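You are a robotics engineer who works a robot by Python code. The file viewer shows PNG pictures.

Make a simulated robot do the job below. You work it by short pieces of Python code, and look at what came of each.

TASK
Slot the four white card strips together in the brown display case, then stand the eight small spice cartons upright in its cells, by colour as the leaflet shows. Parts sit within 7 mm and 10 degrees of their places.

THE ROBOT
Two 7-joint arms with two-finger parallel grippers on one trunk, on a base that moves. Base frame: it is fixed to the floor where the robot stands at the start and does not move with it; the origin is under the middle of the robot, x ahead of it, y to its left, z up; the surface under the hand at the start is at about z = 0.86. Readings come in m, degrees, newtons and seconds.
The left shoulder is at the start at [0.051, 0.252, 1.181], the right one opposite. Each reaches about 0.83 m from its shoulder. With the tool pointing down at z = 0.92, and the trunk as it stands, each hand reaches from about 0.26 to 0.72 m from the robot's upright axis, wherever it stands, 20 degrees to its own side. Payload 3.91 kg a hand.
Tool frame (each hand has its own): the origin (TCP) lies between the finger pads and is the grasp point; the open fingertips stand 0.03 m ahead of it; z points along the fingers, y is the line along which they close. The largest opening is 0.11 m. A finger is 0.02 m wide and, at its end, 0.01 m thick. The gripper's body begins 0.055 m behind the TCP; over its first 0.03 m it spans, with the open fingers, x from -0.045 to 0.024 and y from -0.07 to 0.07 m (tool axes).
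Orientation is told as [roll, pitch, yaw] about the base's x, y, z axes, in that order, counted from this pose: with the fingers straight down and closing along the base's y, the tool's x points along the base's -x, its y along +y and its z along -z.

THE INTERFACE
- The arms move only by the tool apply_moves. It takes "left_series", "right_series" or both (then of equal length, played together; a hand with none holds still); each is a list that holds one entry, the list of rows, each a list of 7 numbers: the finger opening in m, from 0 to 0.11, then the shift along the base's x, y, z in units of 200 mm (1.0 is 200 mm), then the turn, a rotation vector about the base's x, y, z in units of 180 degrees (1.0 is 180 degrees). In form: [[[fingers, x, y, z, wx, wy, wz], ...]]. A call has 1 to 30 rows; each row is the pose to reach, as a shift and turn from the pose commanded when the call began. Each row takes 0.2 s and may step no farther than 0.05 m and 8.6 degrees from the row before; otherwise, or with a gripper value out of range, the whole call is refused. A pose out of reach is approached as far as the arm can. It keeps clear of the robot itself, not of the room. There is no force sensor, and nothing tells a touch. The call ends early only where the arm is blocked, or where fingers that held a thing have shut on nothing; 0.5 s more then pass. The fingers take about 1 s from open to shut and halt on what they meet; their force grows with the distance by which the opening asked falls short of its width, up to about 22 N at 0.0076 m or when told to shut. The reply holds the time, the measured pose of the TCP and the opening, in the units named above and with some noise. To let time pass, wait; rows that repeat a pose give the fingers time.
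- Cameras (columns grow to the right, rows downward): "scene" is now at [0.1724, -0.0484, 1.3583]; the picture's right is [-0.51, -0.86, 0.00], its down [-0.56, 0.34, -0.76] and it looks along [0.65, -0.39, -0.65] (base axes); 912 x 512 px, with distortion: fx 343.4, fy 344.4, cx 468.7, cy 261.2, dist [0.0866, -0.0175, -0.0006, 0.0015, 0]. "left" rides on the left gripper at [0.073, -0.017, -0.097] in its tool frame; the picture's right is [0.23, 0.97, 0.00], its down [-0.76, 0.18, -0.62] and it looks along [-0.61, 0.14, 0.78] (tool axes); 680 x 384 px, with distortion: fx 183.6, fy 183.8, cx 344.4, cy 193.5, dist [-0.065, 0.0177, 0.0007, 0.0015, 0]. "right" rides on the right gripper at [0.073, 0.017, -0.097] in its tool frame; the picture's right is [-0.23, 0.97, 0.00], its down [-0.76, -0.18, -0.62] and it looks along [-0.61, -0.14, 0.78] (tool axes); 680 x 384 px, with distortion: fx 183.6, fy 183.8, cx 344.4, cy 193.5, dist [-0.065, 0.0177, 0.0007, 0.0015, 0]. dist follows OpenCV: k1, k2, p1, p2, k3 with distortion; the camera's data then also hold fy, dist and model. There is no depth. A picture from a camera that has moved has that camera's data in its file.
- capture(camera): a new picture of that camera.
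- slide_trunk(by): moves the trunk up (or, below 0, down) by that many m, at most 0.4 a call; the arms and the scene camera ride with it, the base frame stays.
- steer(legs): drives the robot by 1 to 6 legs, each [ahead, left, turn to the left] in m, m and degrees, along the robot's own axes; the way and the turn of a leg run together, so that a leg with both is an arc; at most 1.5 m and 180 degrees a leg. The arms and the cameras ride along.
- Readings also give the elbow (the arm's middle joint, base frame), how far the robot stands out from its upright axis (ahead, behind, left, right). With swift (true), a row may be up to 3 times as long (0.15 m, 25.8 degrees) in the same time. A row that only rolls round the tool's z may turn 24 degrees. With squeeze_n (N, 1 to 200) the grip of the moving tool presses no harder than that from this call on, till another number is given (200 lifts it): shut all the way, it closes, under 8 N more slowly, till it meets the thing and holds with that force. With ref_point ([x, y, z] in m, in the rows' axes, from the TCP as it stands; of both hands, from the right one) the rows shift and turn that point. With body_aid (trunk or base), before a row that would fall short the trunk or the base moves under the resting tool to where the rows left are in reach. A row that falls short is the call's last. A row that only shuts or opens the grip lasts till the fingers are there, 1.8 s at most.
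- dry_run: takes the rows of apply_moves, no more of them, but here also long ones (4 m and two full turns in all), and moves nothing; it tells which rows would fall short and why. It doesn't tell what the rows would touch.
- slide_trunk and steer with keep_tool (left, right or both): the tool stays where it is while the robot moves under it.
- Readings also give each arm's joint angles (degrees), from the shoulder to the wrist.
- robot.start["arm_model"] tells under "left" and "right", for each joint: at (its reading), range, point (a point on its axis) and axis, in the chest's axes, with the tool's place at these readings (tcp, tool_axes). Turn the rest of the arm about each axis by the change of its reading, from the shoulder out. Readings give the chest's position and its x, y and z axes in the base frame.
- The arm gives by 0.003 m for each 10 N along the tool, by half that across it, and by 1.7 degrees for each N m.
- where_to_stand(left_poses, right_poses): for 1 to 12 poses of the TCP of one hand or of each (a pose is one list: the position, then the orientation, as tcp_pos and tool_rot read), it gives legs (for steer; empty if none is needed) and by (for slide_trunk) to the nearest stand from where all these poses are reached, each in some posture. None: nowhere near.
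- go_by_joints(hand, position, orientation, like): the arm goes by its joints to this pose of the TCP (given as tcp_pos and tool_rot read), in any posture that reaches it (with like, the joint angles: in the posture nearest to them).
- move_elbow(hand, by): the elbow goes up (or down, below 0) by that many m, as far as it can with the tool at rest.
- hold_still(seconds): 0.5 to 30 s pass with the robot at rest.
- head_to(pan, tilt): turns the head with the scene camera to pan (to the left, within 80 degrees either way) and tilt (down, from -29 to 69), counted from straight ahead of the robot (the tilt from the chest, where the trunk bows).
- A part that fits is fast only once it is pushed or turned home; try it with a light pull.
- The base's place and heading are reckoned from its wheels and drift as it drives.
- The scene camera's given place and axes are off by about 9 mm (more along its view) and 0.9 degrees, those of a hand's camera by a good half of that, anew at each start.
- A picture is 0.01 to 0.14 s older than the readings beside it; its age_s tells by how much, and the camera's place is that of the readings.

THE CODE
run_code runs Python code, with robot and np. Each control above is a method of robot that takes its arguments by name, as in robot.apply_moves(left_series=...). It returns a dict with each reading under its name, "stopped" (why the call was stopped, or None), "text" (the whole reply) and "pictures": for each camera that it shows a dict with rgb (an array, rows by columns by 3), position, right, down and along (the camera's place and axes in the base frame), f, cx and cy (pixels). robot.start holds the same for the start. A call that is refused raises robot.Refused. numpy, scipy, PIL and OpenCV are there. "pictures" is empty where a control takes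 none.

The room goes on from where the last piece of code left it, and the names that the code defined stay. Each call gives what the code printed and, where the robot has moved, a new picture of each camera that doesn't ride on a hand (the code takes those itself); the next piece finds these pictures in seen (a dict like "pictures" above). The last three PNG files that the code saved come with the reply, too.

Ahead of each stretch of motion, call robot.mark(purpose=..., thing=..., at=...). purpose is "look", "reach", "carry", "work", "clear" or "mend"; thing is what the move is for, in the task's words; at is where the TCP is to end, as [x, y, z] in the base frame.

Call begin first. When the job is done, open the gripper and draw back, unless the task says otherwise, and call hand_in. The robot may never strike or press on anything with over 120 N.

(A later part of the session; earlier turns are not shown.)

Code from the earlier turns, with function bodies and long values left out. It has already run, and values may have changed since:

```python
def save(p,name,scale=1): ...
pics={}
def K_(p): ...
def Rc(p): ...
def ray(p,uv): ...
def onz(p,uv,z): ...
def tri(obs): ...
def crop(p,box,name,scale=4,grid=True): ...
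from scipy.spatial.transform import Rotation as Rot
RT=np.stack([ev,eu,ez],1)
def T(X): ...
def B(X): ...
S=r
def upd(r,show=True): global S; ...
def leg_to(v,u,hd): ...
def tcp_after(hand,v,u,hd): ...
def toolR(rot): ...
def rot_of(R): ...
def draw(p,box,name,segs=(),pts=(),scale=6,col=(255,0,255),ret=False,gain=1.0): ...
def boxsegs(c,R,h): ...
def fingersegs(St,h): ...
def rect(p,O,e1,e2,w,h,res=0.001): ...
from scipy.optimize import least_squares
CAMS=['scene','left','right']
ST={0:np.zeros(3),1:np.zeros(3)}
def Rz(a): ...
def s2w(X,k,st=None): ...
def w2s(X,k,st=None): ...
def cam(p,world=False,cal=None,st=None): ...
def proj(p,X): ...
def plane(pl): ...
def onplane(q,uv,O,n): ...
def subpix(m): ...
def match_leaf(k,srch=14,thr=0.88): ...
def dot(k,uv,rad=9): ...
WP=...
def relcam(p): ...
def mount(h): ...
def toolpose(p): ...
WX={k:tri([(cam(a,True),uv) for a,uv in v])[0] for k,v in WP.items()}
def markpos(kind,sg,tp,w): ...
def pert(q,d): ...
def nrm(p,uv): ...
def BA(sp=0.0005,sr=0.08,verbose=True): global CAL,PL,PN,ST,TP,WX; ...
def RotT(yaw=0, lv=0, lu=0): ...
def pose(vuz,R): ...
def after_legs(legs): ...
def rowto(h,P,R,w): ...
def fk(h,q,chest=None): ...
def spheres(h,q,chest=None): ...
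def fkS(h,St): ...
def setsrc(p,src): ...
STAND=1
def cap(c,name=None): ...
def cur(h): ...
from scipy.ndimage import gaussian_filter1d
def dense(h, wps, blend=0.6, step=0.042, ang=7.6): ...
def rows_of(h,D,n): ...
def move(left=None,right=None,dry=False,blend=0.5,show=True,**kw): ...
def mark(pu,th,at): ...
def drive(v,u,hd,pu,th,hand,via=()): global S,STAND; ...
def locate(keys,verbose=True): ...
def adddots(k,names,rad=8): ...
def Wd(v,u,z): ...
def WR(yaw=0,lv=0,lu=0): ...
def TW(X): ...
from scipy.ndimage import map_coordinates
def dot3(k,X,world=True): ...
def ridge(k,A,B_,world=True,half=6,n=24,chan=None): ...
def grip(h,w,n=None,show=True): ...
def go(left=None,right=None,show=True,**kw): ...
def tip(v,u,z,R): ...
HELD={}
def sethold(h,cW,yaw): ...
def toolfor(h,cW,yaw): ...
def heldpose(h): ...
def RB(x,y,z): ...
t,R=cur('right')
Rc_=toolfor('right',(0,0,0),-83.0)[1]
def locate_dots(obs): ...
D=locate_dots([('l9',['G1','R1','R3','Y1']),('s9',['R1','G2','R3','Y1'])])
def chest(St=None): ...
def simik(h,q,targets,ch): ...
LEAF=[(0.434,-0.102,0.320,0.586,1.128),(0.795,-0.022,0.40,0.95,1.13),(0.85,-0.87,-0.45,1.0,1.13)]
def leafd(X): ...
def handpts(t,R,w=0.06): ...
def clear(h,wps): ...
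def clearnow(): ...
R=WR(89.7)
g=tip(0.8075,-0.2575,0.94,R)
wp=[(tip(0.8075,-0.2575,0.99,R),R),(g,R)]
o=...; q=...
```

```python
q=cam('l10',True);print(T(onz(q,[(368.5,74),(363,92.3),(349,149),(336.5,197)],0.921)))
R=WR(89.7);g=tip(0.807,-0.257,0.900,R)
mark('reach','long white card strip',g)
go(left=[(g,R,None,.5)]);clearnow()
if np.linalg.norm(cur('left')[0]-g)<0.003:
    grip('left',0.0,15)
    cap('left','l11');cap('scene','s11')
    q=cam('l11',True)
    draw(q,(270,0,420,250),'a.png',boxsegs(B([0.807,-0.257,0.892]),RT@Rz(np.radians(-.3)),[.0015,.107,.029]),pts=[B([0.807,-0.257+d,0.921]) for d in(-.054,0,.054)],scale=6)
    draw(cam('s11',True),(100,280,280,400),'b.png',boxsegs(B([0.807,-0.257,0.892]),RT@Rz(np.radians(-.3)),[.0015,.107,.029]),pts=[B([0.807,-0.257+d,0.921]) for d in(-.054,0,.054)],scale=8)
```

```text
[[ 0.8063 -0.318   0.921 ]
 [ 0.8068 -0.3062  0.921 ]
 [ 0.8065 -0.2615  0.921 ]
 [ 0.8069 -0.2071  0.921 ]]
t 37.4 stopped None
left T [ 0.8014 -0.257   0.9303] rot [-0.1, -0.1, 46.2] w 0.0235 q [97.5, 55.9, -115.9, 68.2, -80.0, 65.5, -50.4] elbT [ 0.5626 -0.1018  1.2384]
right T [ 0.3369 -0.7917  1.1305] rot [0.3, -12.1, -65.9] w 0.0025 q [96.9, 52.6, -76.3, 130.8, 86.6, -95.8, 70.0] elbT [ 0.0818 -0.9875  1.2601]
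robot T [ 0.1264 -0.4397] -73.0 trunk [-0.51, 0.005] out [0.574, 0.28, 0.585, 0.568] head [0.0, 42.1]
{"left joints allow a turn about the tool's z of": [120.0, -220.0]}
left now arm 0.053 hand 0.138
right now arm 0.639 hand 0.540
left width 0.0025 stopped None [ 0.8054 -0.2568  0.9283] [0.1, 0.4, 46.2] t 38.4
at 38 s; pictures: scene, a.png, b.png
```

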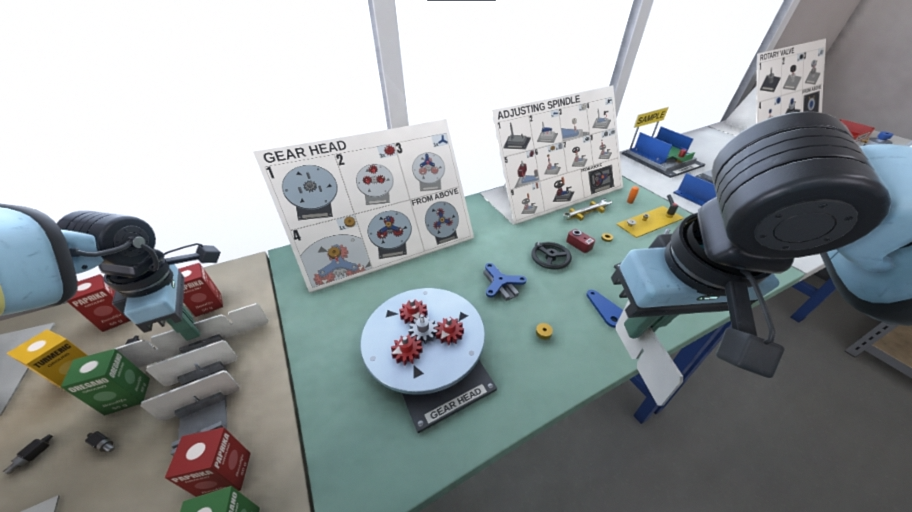

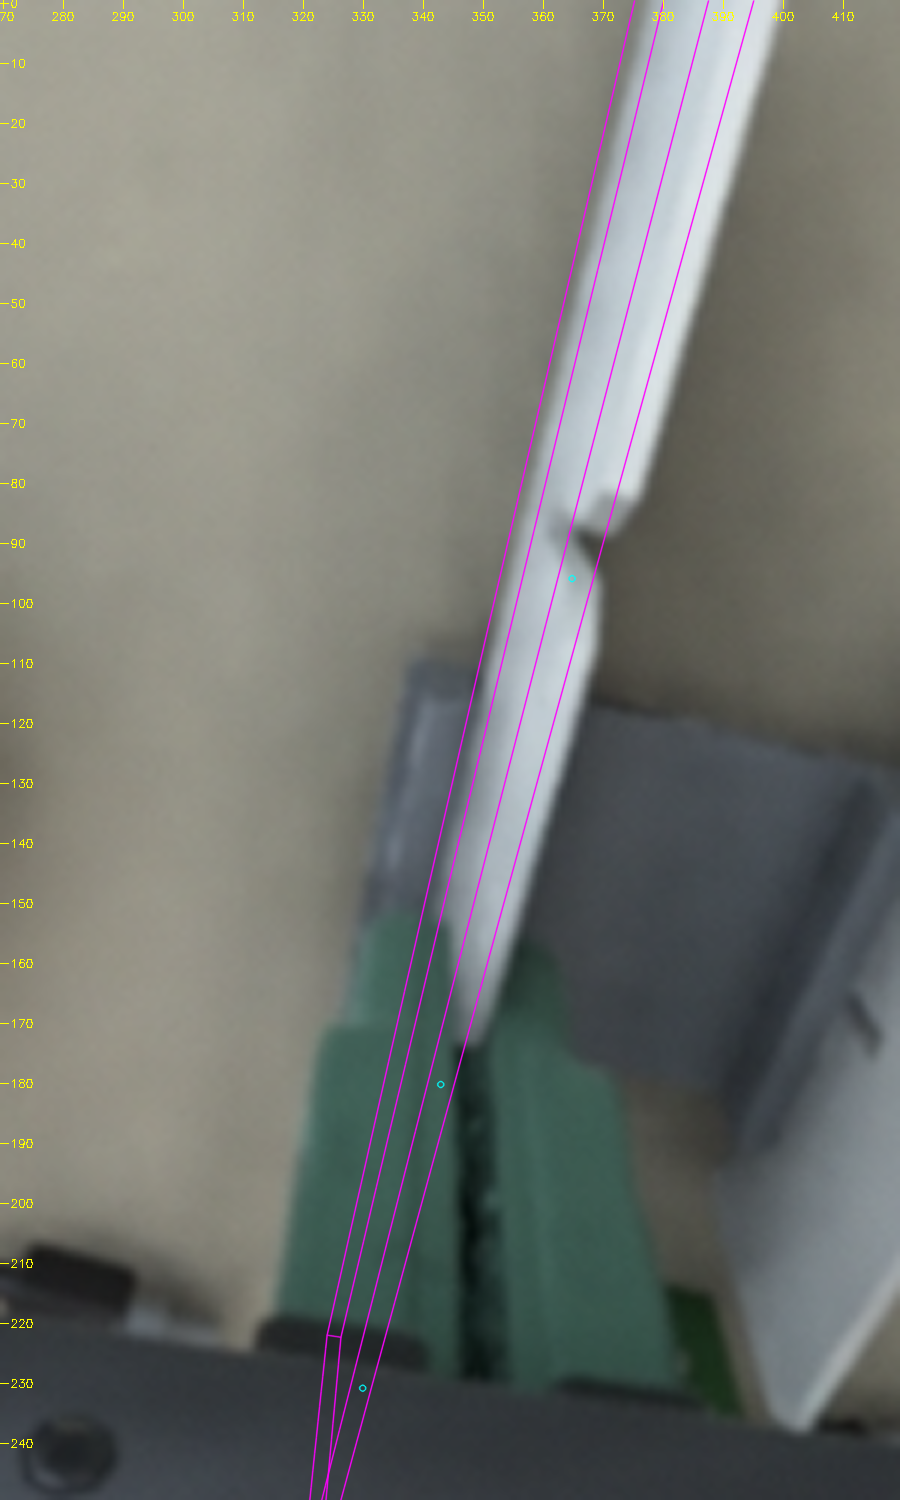

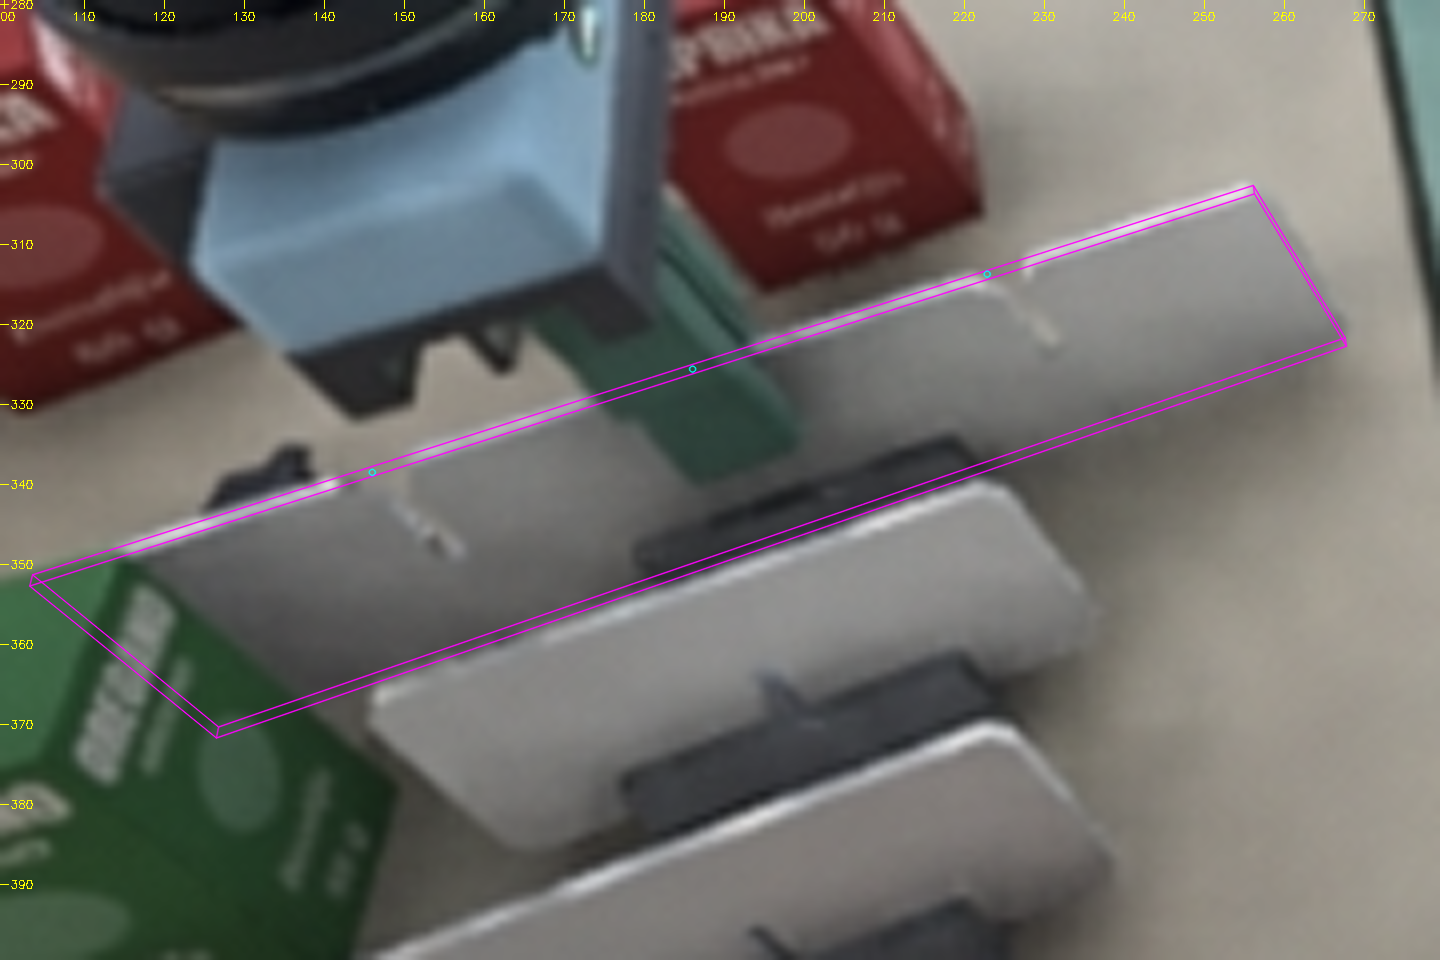

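```python
sethold('left',(0.806,-0.258,0.892),-0.3)
def RBrot(yaw,lv=0,lu=0): return Rz(np.radians(S['robot x, y, heading'][2]+43.4))@RotT(yaw,lv,lu)
t,R=cur('left');g=RB(0.38,0.20,1.13)
wp=[(t+B([0.001,0,0.03]),R,None,.4),(t+[0,0,0.135],R,None),(g,RBrot(97.5),None)]
SZ={'left':np.array([.0015,.107,.029]),'right':np.array([.0015,.053,.029])}
def heldpts(h):
    if h not in HELD: return []
    t,R=cur(h);c,Ro=HELD[h];return [(t+R@(c+Ro@(SZ[h]*[i,j,k])),0) for i in(-1,1) for j in(-1,0,1) for k in(-1,1)]
def drive_clear(goals):
    x,y,h=S['robot x, y, heading'];o=np.array([x,y,0]);pts=[]
    for hh in ['left','right']: pts+=spheres(hh,S[hh+'_joint angles'])+handpts(*cur(hh),S[hh+'_width'])+heldpts(hh)
    L=np.array([(c-o)@Rz(np.radians(h)) for c,r in pts]);rad=[r for c,r in pts]
    p=TW(o);a=np.radians(h+43.4)+ST[STAND][2];best=9;leg=9
    for v,u,hd in goals:
        th=np.radians(hd)-a;Vf=lambda th:np.eye(2) if abs(th)<1e-6 else np.array([[np.sin(th),-(1-np.cos(th))],[1-np.cos(th),np.sin(th)]])/th
        d=np.linalg.solve(Vf(th),np.array([v,u])-p[:2])
        for f in np.linspace(0,1,30):
            pp=np.r_[p[:2]+Vf(th*f)@d*f,0];X=L@Rz(a+th*f).T+pp
            best=min(best,min(leafd(x_)-r for x_,r in zip(X,rad)))
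            leg=min(leg,min(np.hypot(pp[0]-0.42,pp[1]-np.clip(pp[1],*uu)) for uu in[(-0.44,-0.30),(0.64,0.69)]))
        p=np.array([v,u,0.]);a=np.radians(hd)
    print('drive: leaflet clearance %.3f, table leg %.3f'%(best,leg));return best
if clear('left',wp)>0.04:
    mark('carry','long white card strip',g)
    go(left=wp)
    cap('left','l12');cap('scene','s12');cap('right','r12')
    if S['left_width']>0.001 and drive_clear([(0.06,-0.30,-0.3),(0.08,0.53,-0.3)])>0.04:
        drive(0.08,0.53,-0.3,'carry','white card strips','left',via=[(0.06,-0.30,-0.3)])
        cap('left','l13');cap('scene','s13');cap('right','r13')
        save(pics['l13'],'a.png',2);save(pics['r13'],'b.png',2);save(pics['s13'],'c.png',2)
```

```text
left leaflet clearance arm 0.059 (end 0.165) hand 0.142 q [ 122.   46. -107.  118.  -75.   83.  -14.] elbow [ 0.5709 -0.1468  1.3484]
t 42.0 stopped None
left T [ 0.5575 -0.4529  1.1324] rot [0.0, -0.3, 24.3] w 0.0025 q [123.4, 45.9, -107.8, 117.5, -74.5, 83.0, -14.7] elbT [ 0.5668 -0.147   1.3536]
right T [ 0.337  -0.7916  1.1305] rot [0.3, -12.1, -65.9] w 0.0025 q [97.2, 52.6, -76.0, 131.0, 86.8, -96.0, 70.2] elbT [ 0.0793 -0.9881  1.2583]
robot T [ 0.1264 -0.4397] -73.0 trunk [-0.51, 0.005] out [0.441, 0.28, 0.543, 0.568] head [0.0, 42.1]
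{"left joints allow a turn about the tool's z of": [160.0, -200.0]}
!! off left [0.0019 0.0006 0.0024]
drive: leaflet clearance 0.035, table leg 0.290
at 42 s; pictures: scene
```

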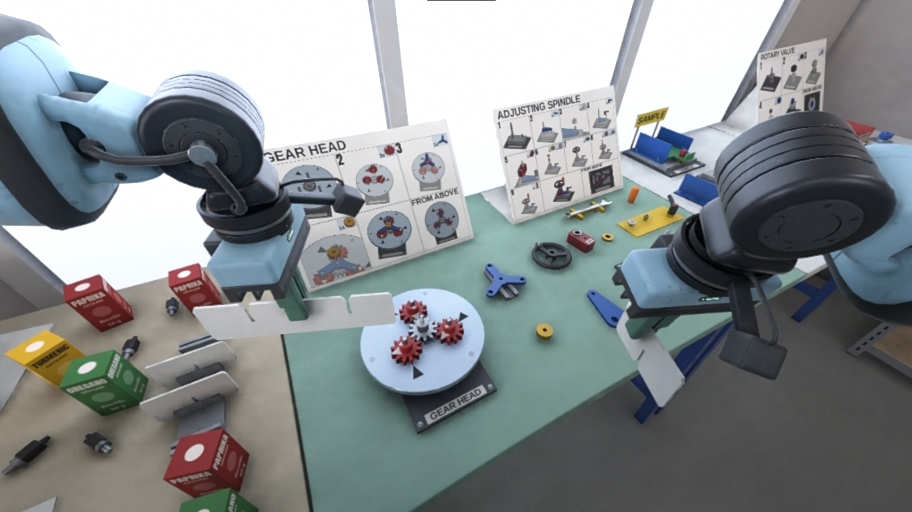

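```python
goals=[(0.04,-0.35,-0.3),(0.075,0.53,-0.3)]
if drive_clear(goals)>0.05:
    drive(*goals[-1],'carry','white card strips','left',via=goals[:-1])
    cap('left','l13');cap('scene','s13');cap('right','r13')
    save(pics['l13'],'a.png',2);save(pics['r13'],'b.png',2);save(pics['s13'],'c.png',2)
    locate(['s13','r13'])
```

```text
drive: leaflet clearance 0.062, table leg 0.290
t 51.5 stopped None
left T [0.445  0.7051 1.133 ] rot [-0.1, -0.3, 54.2] w 0.0025 q [123.4, 45.8, -107.8, 117.5, -74.6, 83.1, -14.6] elbT [0.3016 0.9753 1.3539]
right T [0.4239 0.3037 1.1304] rot [0.4, -12.0, -35.9] w 0.0025 q [97.2, 52.6, -76.0, 131.0, 86.8, -96.0, 70.2] elbT [0.2963 0.0059 1.2608]
robot T [0.0614 0.5023] -43.2 trunk [-0.509, 0.006] out [0.441, 0.28, 0.542, 0.569] head [0.0, 42.1]
stand 4 [99, 156] shift [0.0088 0.0031] deg -0.59 rms 0.71
at 51 s; pictures: scene, a.png, b.png, c.png
```

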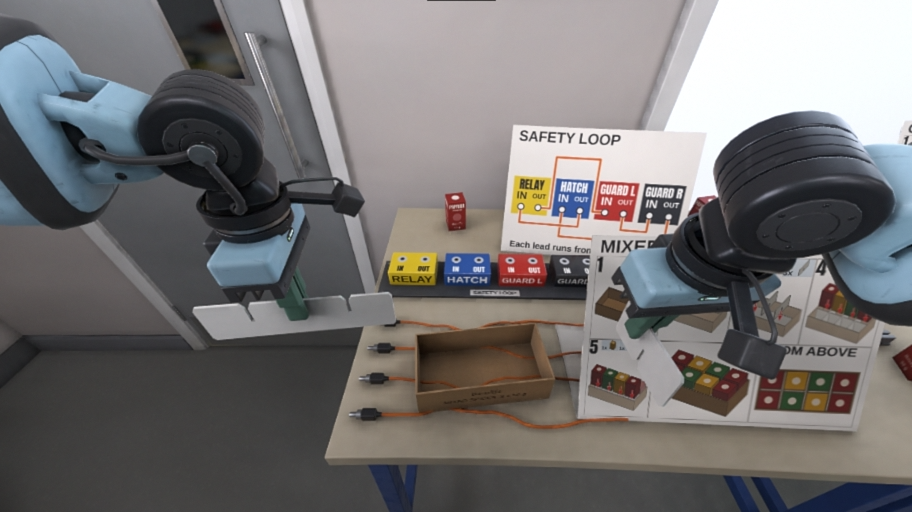

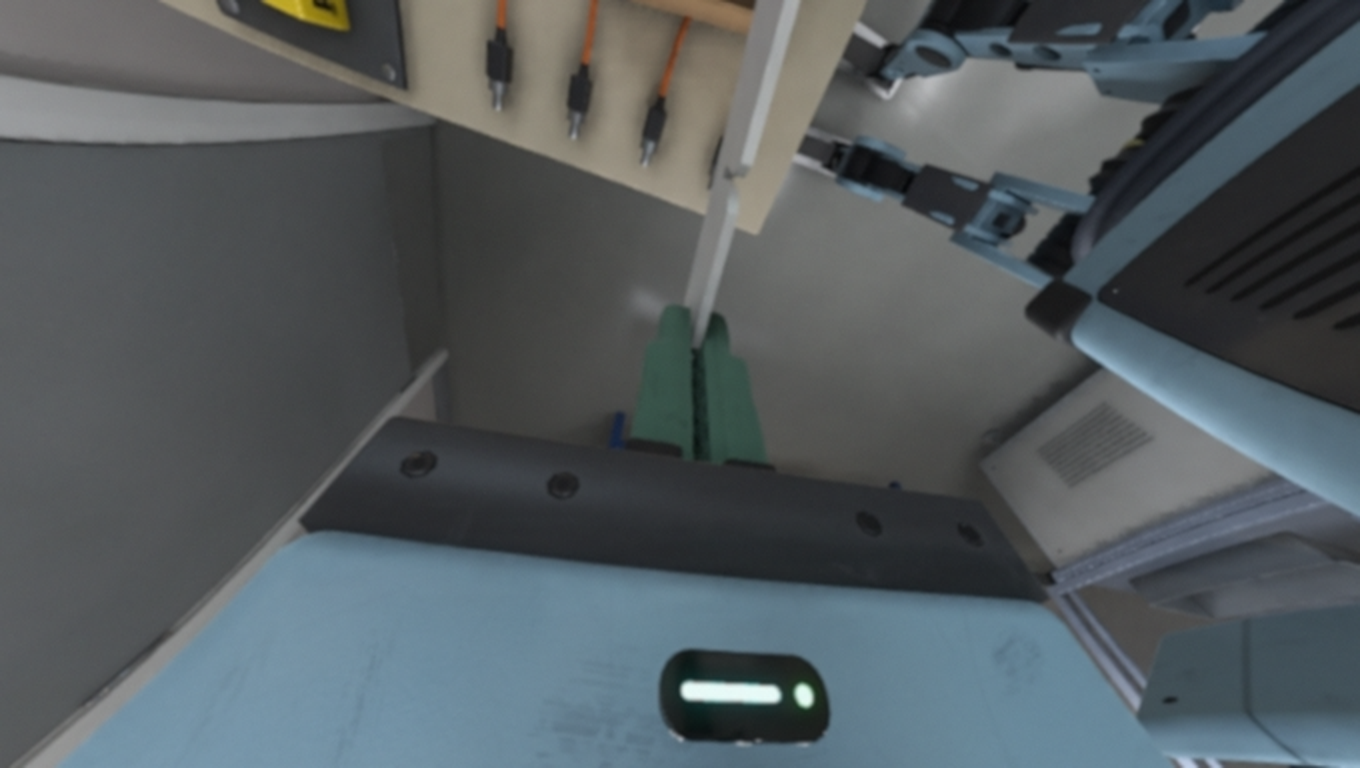

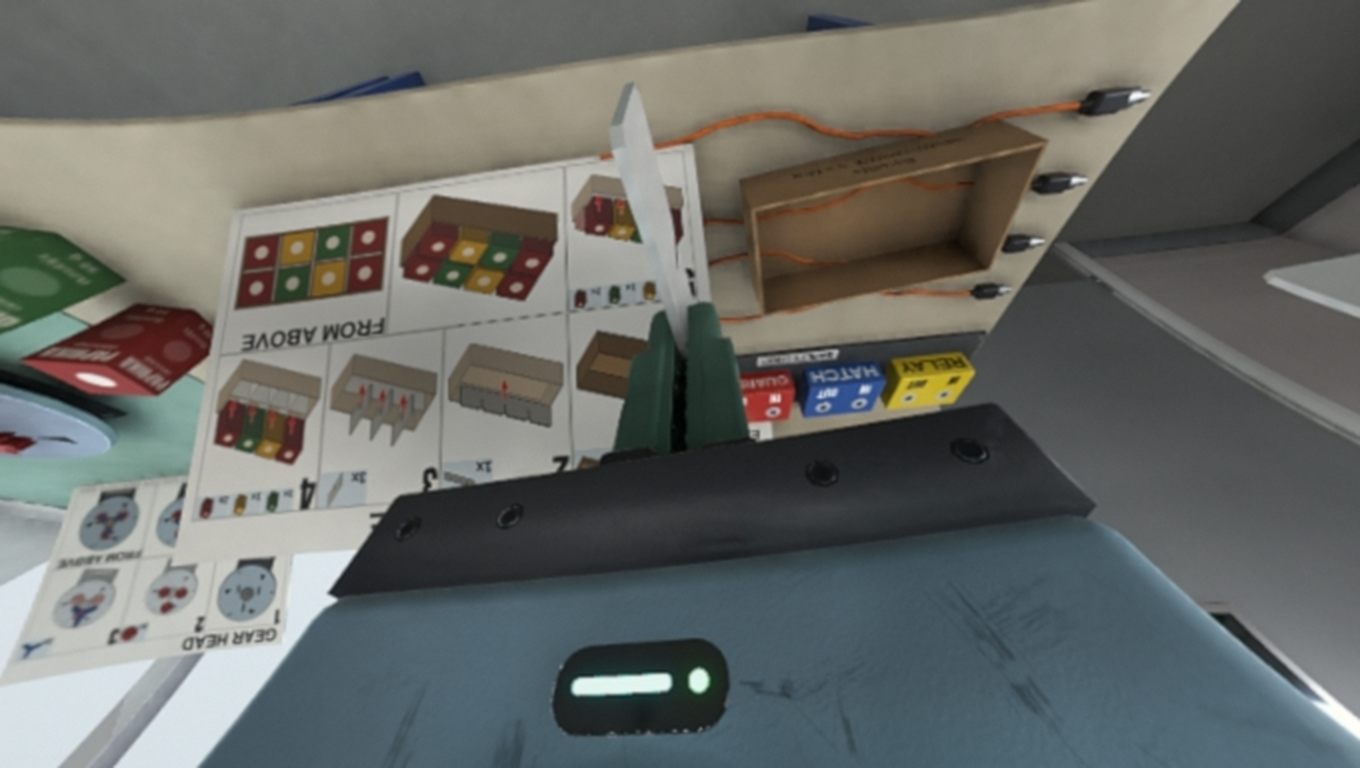

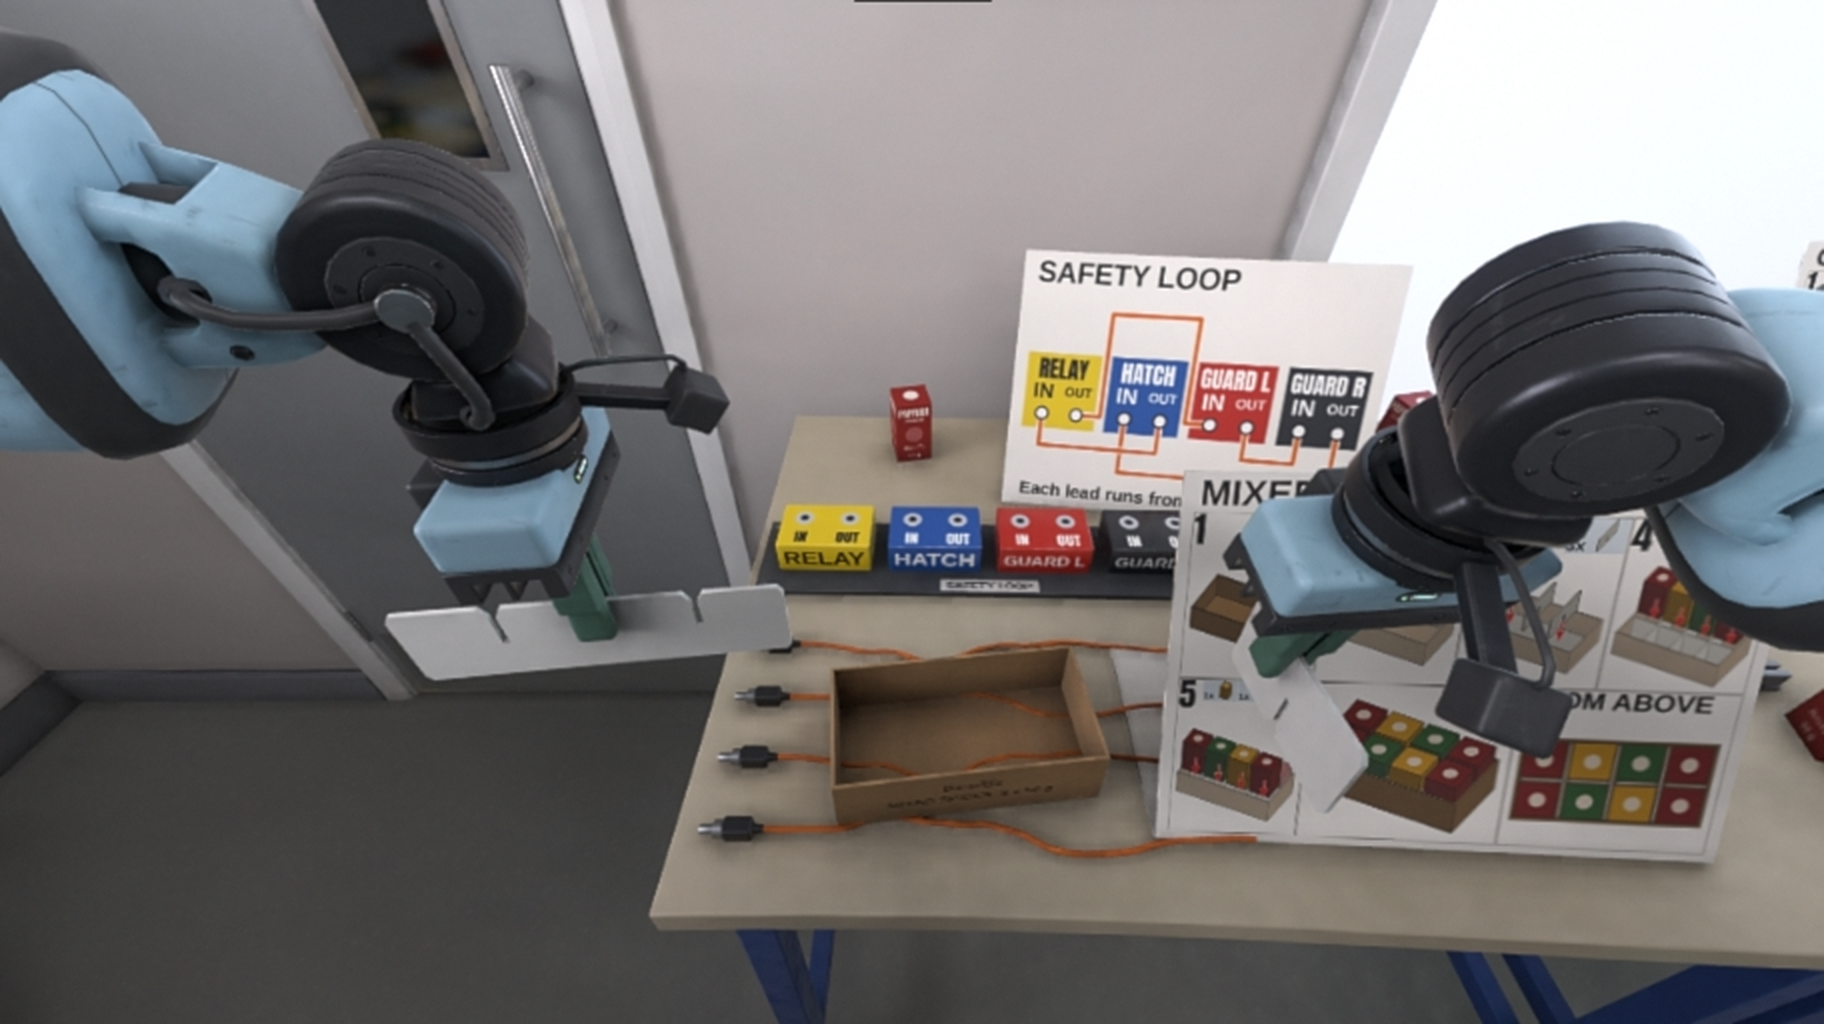

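```python
WX['R4']=onz(cam('s13',True),[(455.5,197.5)],0.95)[0]
BA(0.0005,0.07)
def inview(q,X):
    c=(X-q['position'])@Rc(q);uv=proj(q,X);H,Wd_=q['rgb'].shape[:2]
    return (c[:,2]>0.02)&(np.hypot(c[:,0],c[:,1])<2.2*c[:,2])&(uv[:,0]>4)&(uv[:,0]<Wd_-5)&(uv[:,1]>4)&(uv[:,1]<H-5)
def hit(o,X,c,R,h):
    oo=(o-c)@R;d=(X-o)@R;d=np.where(np.abs(d)<1e-9,1e-9,d);t1=(-np.array(h)-oo)/d;t2=(np.array(h)-oo)/d
    tn=np.minimum(t1,t2).max(1);tf=np.maximum(t1,t2).min(1);L=np.linalg.norm(X-o,axis=1)
    return (tn<tf)&(tf>0)&(tn*L<L-0.003)
def handboxes(p):
    o=[];St=p['S']
    for h in ['left','right']:
        t=np.array(St[h+'_tcp_pos']);R=toolR(St[h+'_tool_rot']);w=St[h+'_width']
        o.append((t+R@[-.01,0,-.1],R,[.036,.062,.049]))
        for s_ in(-1,1): o+=[(t+R@[0,s_*(w/2+.005),.02],R,[.012,.007,.012]),(t+R@[0,s_*(w/2+.008),-.02],R,[.013,.0105,.036])]
        if p['cam']!=h: o+=[(t+R@[.08,0,-.11],R,[.03,.04,.03]),(t+R@[0,0,-.18],R,[.05,.05,.06])]
        if h in p.get('held',{}):
            c,Ro,sz=p['held'][h];o.append((t+R@c,R@Ro,sz+0.002))
    return o
def snapheld(*ks):
    for k in ks: pics[k]['held']={h:(HELD[h][0].copy(),HELD[h][1].copy(),SZ[h].copy()) for h in HELD}
snapheld('s13','l13','r13','s12')
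def caps(n,cs='slr'):
    for c in CAMS:
        if c[0] in cs: cap(c,c[0]+str(n));snapheld(c[0]+str(n))
def findedge(q,X,Dv,mode,rad):
    uv=proj(q,X);t=proj(q,X+Dv*1e-4)-uv;t/=np.linalg.norm(t,axis=1)[:,None];n=np.c_[-t[:,1],t[:,0]]
    s_=np.arange(-rad-3,rad+3.01,.2);img=q['rgb'].astype(np.float32);pr=0
    for d in(-1.5,0,1.5):
        P=(uv[:,None]+s_[None,:,None]*n[:,None]+d*t[:,None]).astype(np.float32)
        pr=pr+np.stack([map_coordinates(img[...,c],[P[...,1],P[...,0]],order=1,mode='nearest') for c in range(3)],-1)/3
    if mode=='ridge': sc=-gaussian_filter1d(pr.mean(2)-pr.mean(axis=(1,2))[:,None],4,axis=1,order=2)*25
    else: sc=np.linalg.norm(gaussian_filter1d(pr,3,axis=1,order=1),axis=2)*5
    sc=sc[:,15:-15];s_=s_[15:-15];i=sc.argmax(1);ok=(i>0)&(i<len(s_)-1);i=np.clip(i,1,len(s_)-2);j=np.arange(len(i))
    a,b,c=sc[j,i-1],sc[j,i],sc[j,i+1];off=s_[i]+.2*(a-c)/(2*(a-2*b+c)-1e-9)
    return uv+off[:,None]*n,n,ok&(b>(1.5 if mode=='ridge' else 4))
def fit(model,x0,sig,keys,rads=(4,2.5,1.5),occl=True,extra=None,world=False,name='',wts=None,skip=None):
    # model(x,key) -> [(A,B,mode)] in the stand's frame (or the world's)
    x=np.array(x0,float);x0=x.copy();sig=np.array(sig,float);Q={k:cam(k,world) for k in keys}
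    for rad in rads:
        obs=[]
        for k in keys:
            q=Q[k];bx=(handboxes(pics[k]) if occl else [])
            for si,(A,B_,mode) in enumerate(model(x,k)):
                f=np.linspace(.06,.94,max(3,int(np.linalg.norm(B_-A)/0.005)));X=A+np.outer(f,B_-A);ok=inview(q,X)
                Xs,os_=(w2s(X,pics[k]['stand']),cam(k)['position']) if world else (X,q['position'])
                for b in bx: ok&=~hit(os_,Xs,*b)
                for b in (extra(x) if extra else []): ok&=~hit(q['position'],X,*b)
                if ok.sum()==0: continue
                uv,n,g=findedge(q,X[ok],B_-A,mode,rad)
                if g.sum(): obs.append((k,si,f[ok][g],uv[g],n[g]))
        def F(x,det=False):
            M={k:model(x,k) for k in keys};r=[]
            for k,si,f,uv,n in obs:
                A,B_,_=M[k][si];r.append(((proj(Q[k],A+np.outer(f,B_-A))-uv)*n).sum(1)*(1 if det or not wts else wts.get(k,1)))
            return r if det else np.concatenate(r+[(x-x0)/sig*0.5])
        x=least_squares(F,x,x_scale=0.001,loss='cauchy',f_scale=0.4).x
    r=F(x,True)
    print(name,{k:(sum(len(a) for a,o in zip(r,obs) if o[0]==k),round(float(np.median(np.abs(np.concatenate([a for a,o in zip(r,obs) if o[0]==k]+[[9]])))),2)) for k in keys})
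    return x
def rectsegs(c,R,a,b,mode):
    P=[c+R@[i*a,j*b,0] for i,j in[(-1,-1),(-1,1),(1,1),(1,-1)]];return [(P[i],P[(i+1)%4],mode) for i in range(4)]
def casemodel(x,k=None): return rectsegs(B(x[:3]),RT@Rz(x[3]),x[4],x[5],'ridge')
c0=[0.519,0.48,0.92,np.radians(7.3),0.0555,0.11]
C=fit(casemodel,c0,[.01,.01,.01,.05,.003,.003],['s13','r13','scene0'],world=True);print(C,np.degrees(C[3]))
for k in ['s13','r13','scene0']:
    x=fit(casemodel,C,[.01,.01,1e-6,.05,.003,.003],[k],world=True);print(x,np.degrees(x[3]))
sg=[s[:2] for s in casemodel(C)]+[s[:2] for s in rectsegs(B([C[0],C[1],0.86]),RT@Rz(C[3]),C[4]+.0015,C[5]+.0015,0)]
a=draw(cam('s13',True),(400,310,570,420),'',sg,scale=8,ret=True,gain=1.5);b=draw(cam('r13',True),(360,50,530,165),'',sg,scale=8,ret=True,gain=1.5)
save(np.vstack([a,b]),'a.png')
t,R=cur('left');c,Ro=HELD['left']
draw(cam('s13'),(185,280,405,350),'b.png',boxsegs(t+R@c,R@Ro,SZ['left']),scale=8)
t,R=cur('right');c,Ro=HELD['right']
draw(cam('s13'),(600,310,700,415),'c.png',boxsegs(t+R@c,R@Ro,SZ['right']),pts=[t+R@c],scale=8)
```

```text
cost 167.63275775595793 {'Ll2': 0.25, 'Ll4': 0.35, 'Lleft0': 0.44, 'Lr13': 0.32, 'Lr2': 0.33, 'Lright0': 0.39, 'Ls1': 0.41, 'Ls13': 0.35, 'Ls3': 0.14, 'Ls4': 0.29, 'Ls5': 0.26, 'Lscene0': 0.27, 'WG1': 0.37, 'WR1': 0.26, 'WG2': 0.42, 'WR3': 0.31, 'WY1': 0.67, 'WR2': 0.24, 'tm': 0.39, 'cal': 1.01, 'tp': 0.21, 'st': 0.07, 'pn': 0.46}
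scene [2.059  0.4203 1.3019] [ 0.0855  0.1791 -0.919 ] sd [0.5 0.9 0.8] [0.07 0.06 0.05]
left [-0.1098  2.0451  1.4568] [-0.1402 -0.2213  0.5737] sd [0.2 0.7 0.8] [0.07 0.06 0.05]
right [-0.402   4.5177  2.2773] [ 0.5215  0.4801 -0.2642] sd [0.2 0.7 0.8] [0.07 0.06 0.06]
PL 0.4339751290123564 [-0.2245 29.915 ] TP [ 0.0225 -0.0639  0.0251  0.0457  0.0085  0.005   0.0302  0.024   0.0065
 -0.0878]
{1: (array([0., 0.]), np.float64(0.0)), 0: (array([0.0016, 0.002 ]), np.float64(-0.47)), 2: (array([ 0.003, -0.001]), np.float64(-0.09)), 3: (array([ 0.0039, -0.0012]), np.float64(0.13)), 4: (array([0.0078, 0.0033]), np.float64(-0.51))}
{'G1': array([ 0.4626, -0.2945,  0.9496]), 'R1': array([ 0.5447, -0.2869,  0.95  ]), 'G2': array([ 0.7548, -0.1554,  0.9509]), 'R3': array([ 0.9191, -0.2644,  0.9507]), 'Y1': array([ 0.8378, -0.0838,  0.9501]), 'R2': array([ 0.9611, -0.1177,  0.9507])}
 {'s13': (125, 0.3), 'r13': (123, 0.19), 'scene0': (130, 0.13)}
[0.5137 0.478  0.9251 0.1306 0.0552 0.1099] 7.481506254204284
 {'s13': (121, 0.09)}
[0.513  0.4784 0.9251 0.1281 0.055  0.1095] 7.339573243792718
 {'r13': (123, 0.12)}
[0.514  0.4771 0.9251 0.1316 0.0552 0.1094] 7.539730073416969
 {'scene0': (130, 0.1)}
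[0.5147 0.4782 0.9251 0.134  0.056  0.1098] 7.679272627741166
at 51 s; pictures: a.png, b.png, c.png
```

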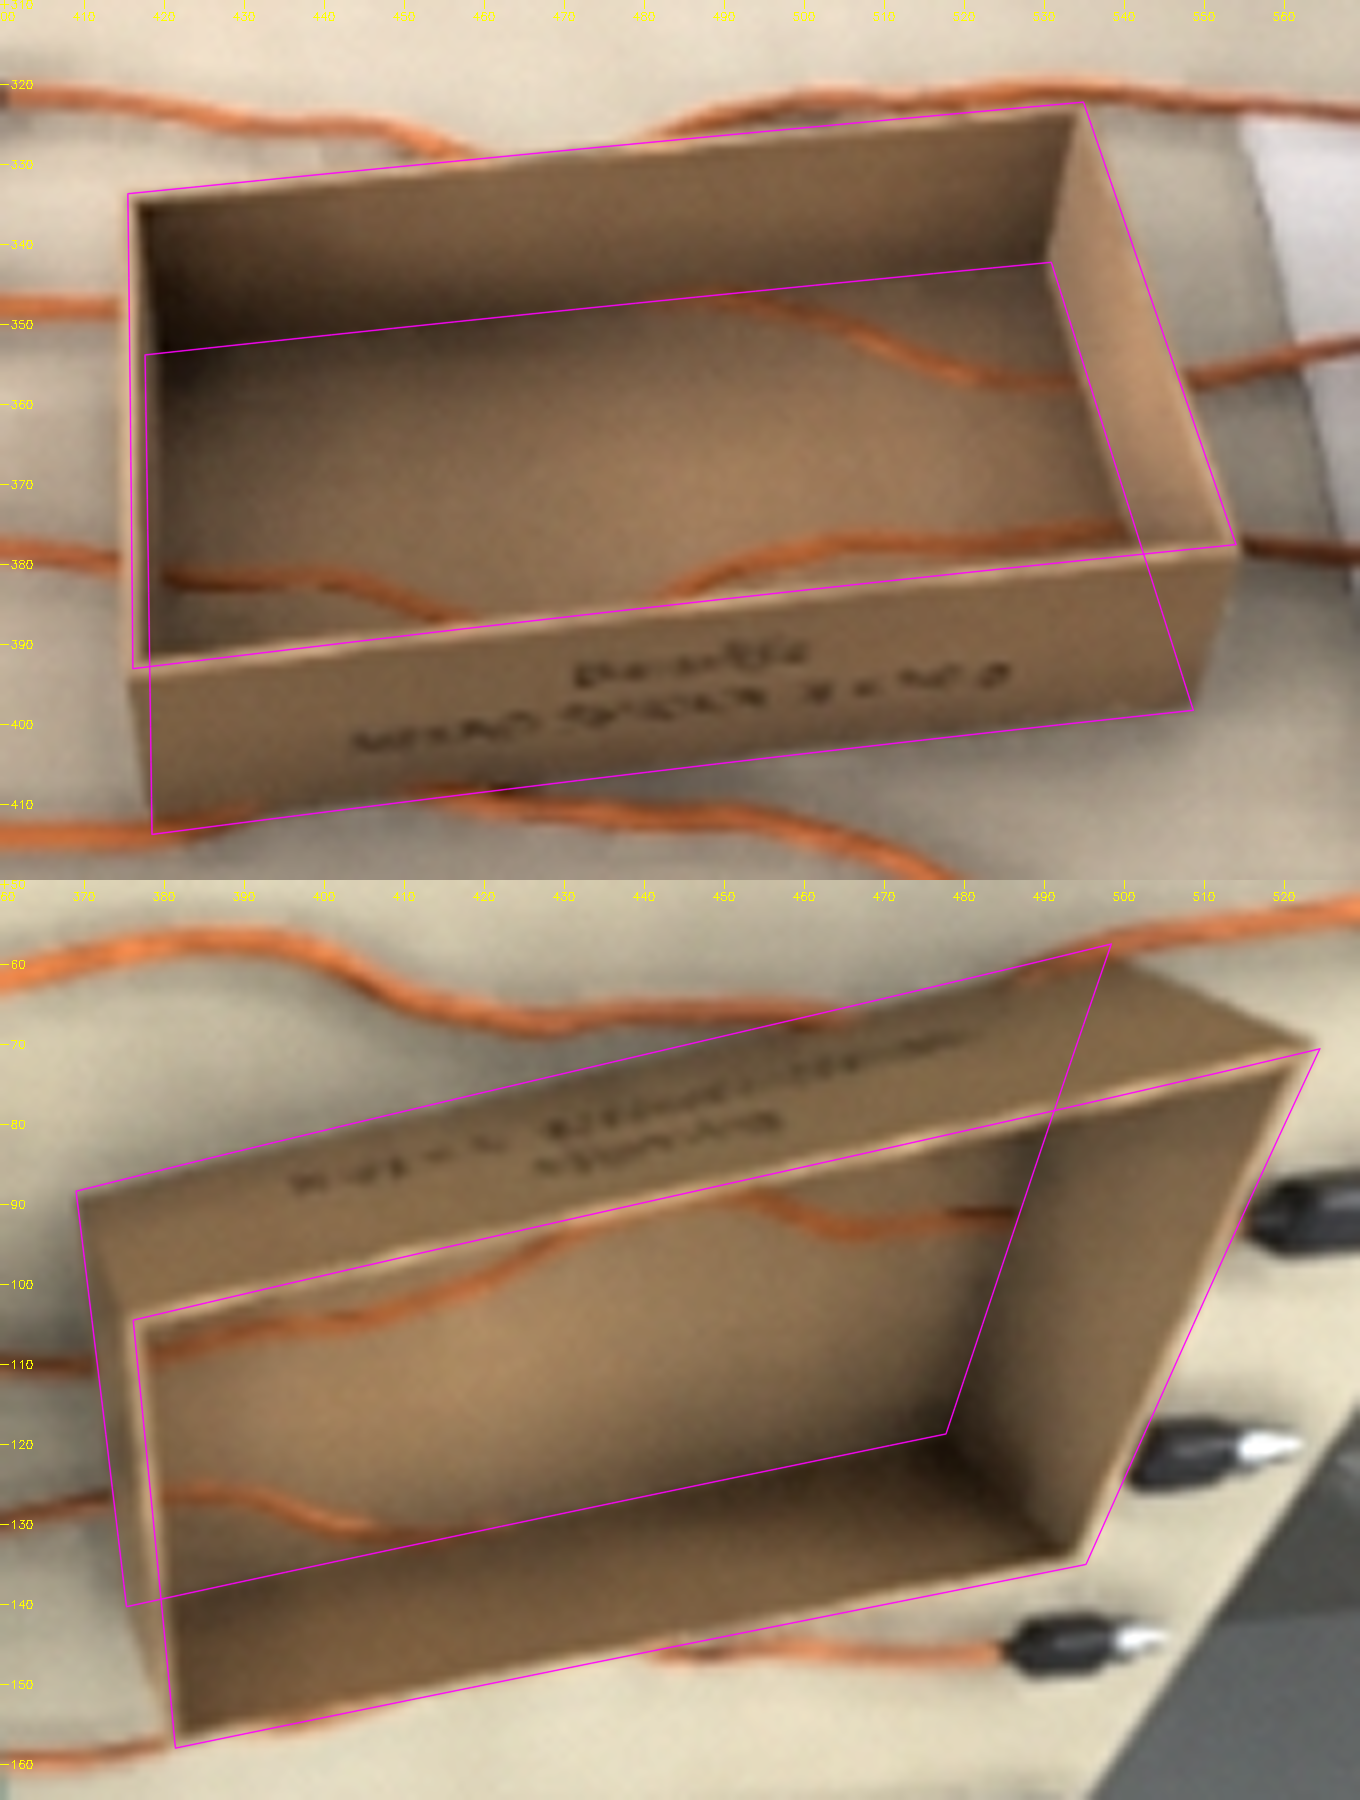

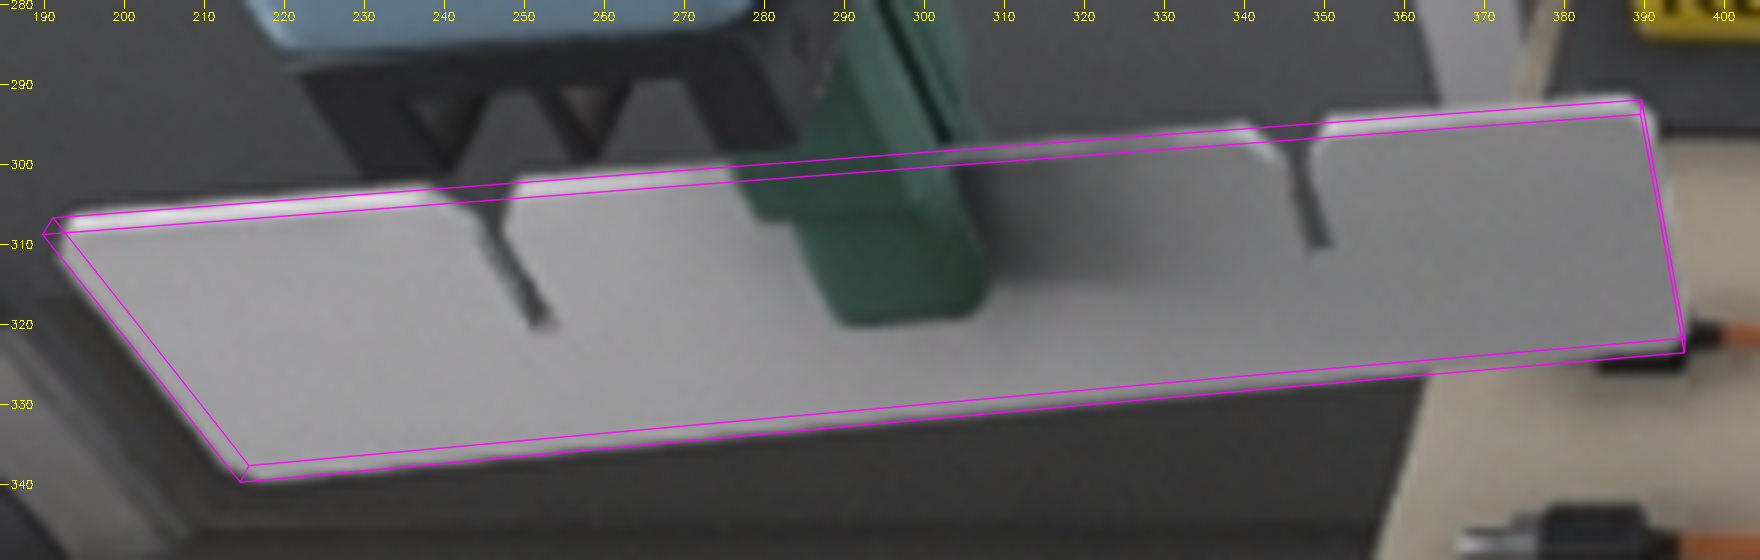

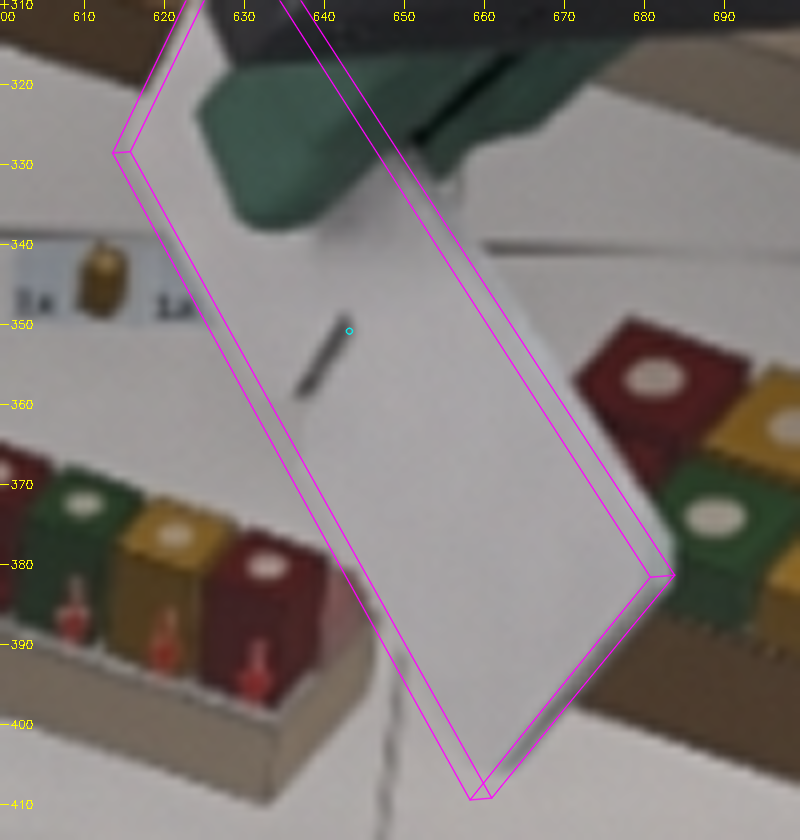

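```python
def silh(c,R,h,o,crease=False,cut=0.004):
    l=(o-c)@R;out=[]
    for ax in range(3):
        a,b=[i for i in range(3) if i!=ax]
        if h[ax]<0.005: continue
        for sa in(-1,1):
            for sb in(-1,1):
                fa,fb=l[a]*sa>h[a],l[b]*sb>h[b]
                if fa!=fb or(crease and fa and fb): out.append((ax,a,sa,b,sb))
    return out
def edges_of(c,R,h,ids,cut=0.004):
    o=[]
    for ax,a,sa,b,sb in ids:
        p=np.zeros(3);p[a]=sa*h[a];p[b]=sb*h[b];e=np.zeros(3);e[ax]=h[ax]-cut
        o.append((c+R@(p-e),c+R@(p+e),'edge'))
    return o
def fitheld(h,keys,sig,crease=False,apply=True,rads=(3,2,1.5)):
    c0,R0_=HELD[h];TP_={k:(np.array(pics[k]['S'][h+'_tcp_pos']),toolR(pics[k]['S'][h+'_tool_rot'])) for k in keys}
    ids={k:silh(TP_[k][0]+TP_[k][1]@c0,TP_[k][1]@R0_,SZ[h],cam(k)['position'],crease) for k in keys}
    sv={k:pics[k].get('held',{}).pop(h,None) for k in keys}
    def un(x): return c0+R0_@x[:3],R0_@Rot.from_rotvec(x[3:6]).as_matrix(),SZ[h]+x[6:9]
    def m(x,k):
        c,R,sz=un(x);t,Rt=TP_[k];return edges_of(t+Rt@c,Rt@R,sz,ids[k])
    x=fit(m,np.zeros(9),sig,keys,rads,name='held '+h);print('  d mm',x[:3]*1000,'deg',np.degrees(x[3:6]),'size',un(x)[2])
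    if apply: c,R,SZ[h]=un(x);HELD[h]=(c,R);print('  in tool',c*1000,Rot.from_matrix(R).as_euler('xyz',degrees=True))
    snapheld(*keys);return x
fitheld('left',['s13','l13'],[.002,.002,.002,.01,.005,.005,1e-6,.002,.001])
fitheld('right',['s12','r12'],[.002,.002,.002,.01,.005,.005,1e-6,.001,.001])
def CW(a,b,z):   # case axes -> world table axes
    return np.array([C[0],C[1],0])+Rz(C[3])@[a,b,z]
C=np.array([0.5135,0.4778,0.925,np.radians(7.45),0.0551,0.1094])
p1,R=toolfor('left',CW(0,0.02,1.02),np.degrees(C[3]));p2,R=toolfor('left',CW(0,0,0.925+0.029+0.008),np.degrees(C[3]))
wp=[(p1,R),(p2,R,None,.8)]
if clear('left',wp)>0.03:
    mark('carry','long white card strip',p2)
    go(left=wp);caps(14);save(pics['l14'],'a.png',2);save(pics['r14'],'b.png',2)
```

```text
held left {'s13': (78, 0.07), 'l13': (37, 0.14)}
  d mm [-0.4848 -0.1703  1.1205] deg [-0.2199 -0.0293  0.0173] size [0.0015 0.1072 0.0293]
  in tool [ 1.083  -0.1559 35.1877] [-179.8199    0.1291  -89.9777]
held right {'s12': (38, 0.08), 'r12': (35, 0.1)}
  d mm [-0.6462 -0.0349  3.937 ] deg [-0.2135  0.0463 -0.1348] size [0.0015 0.0521 0.0294]
  in tool [22.9814 -0.0872 29.939 ] [167.7867   0.1694 -89.9228]
left leaflet clearance arm 0.125 (end 0.125) hand 0.065 q [ 105.    4. -110.   82.  -81.   71.   -7.] elbow [0.4118 0.7555 1.2812]
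t 53.8 stopped None
left T [0.5045 0.4812 0.997 ] rot [0.1, 0.0, 54.7] w 0.0025 q [104.2, 4.7, -110.0, 82.9, -81.3, 71.5, -6.4] elbT [0.4059 0.757  1.2838]
right T [0.424  0.3042 1.1306] rot [0.3, -12.0, -35.9] w 0.0025 q [97.1, 52.6, -76.1, 130.9, 86.7, -96.0, 70.1] elbT [0.2963 0.0059 1.2608]
robot T [0.0614 0.5026] -43.2 trunk [-0.509, 0.006] out [0.5, 0.28, 0.32, 0.568] head [0.0, 42.1]
{"left joints allow a turn about the tool's z of": [160.0, -180.0]}
at 54 s; pictures: scene, a.png, b.png
```

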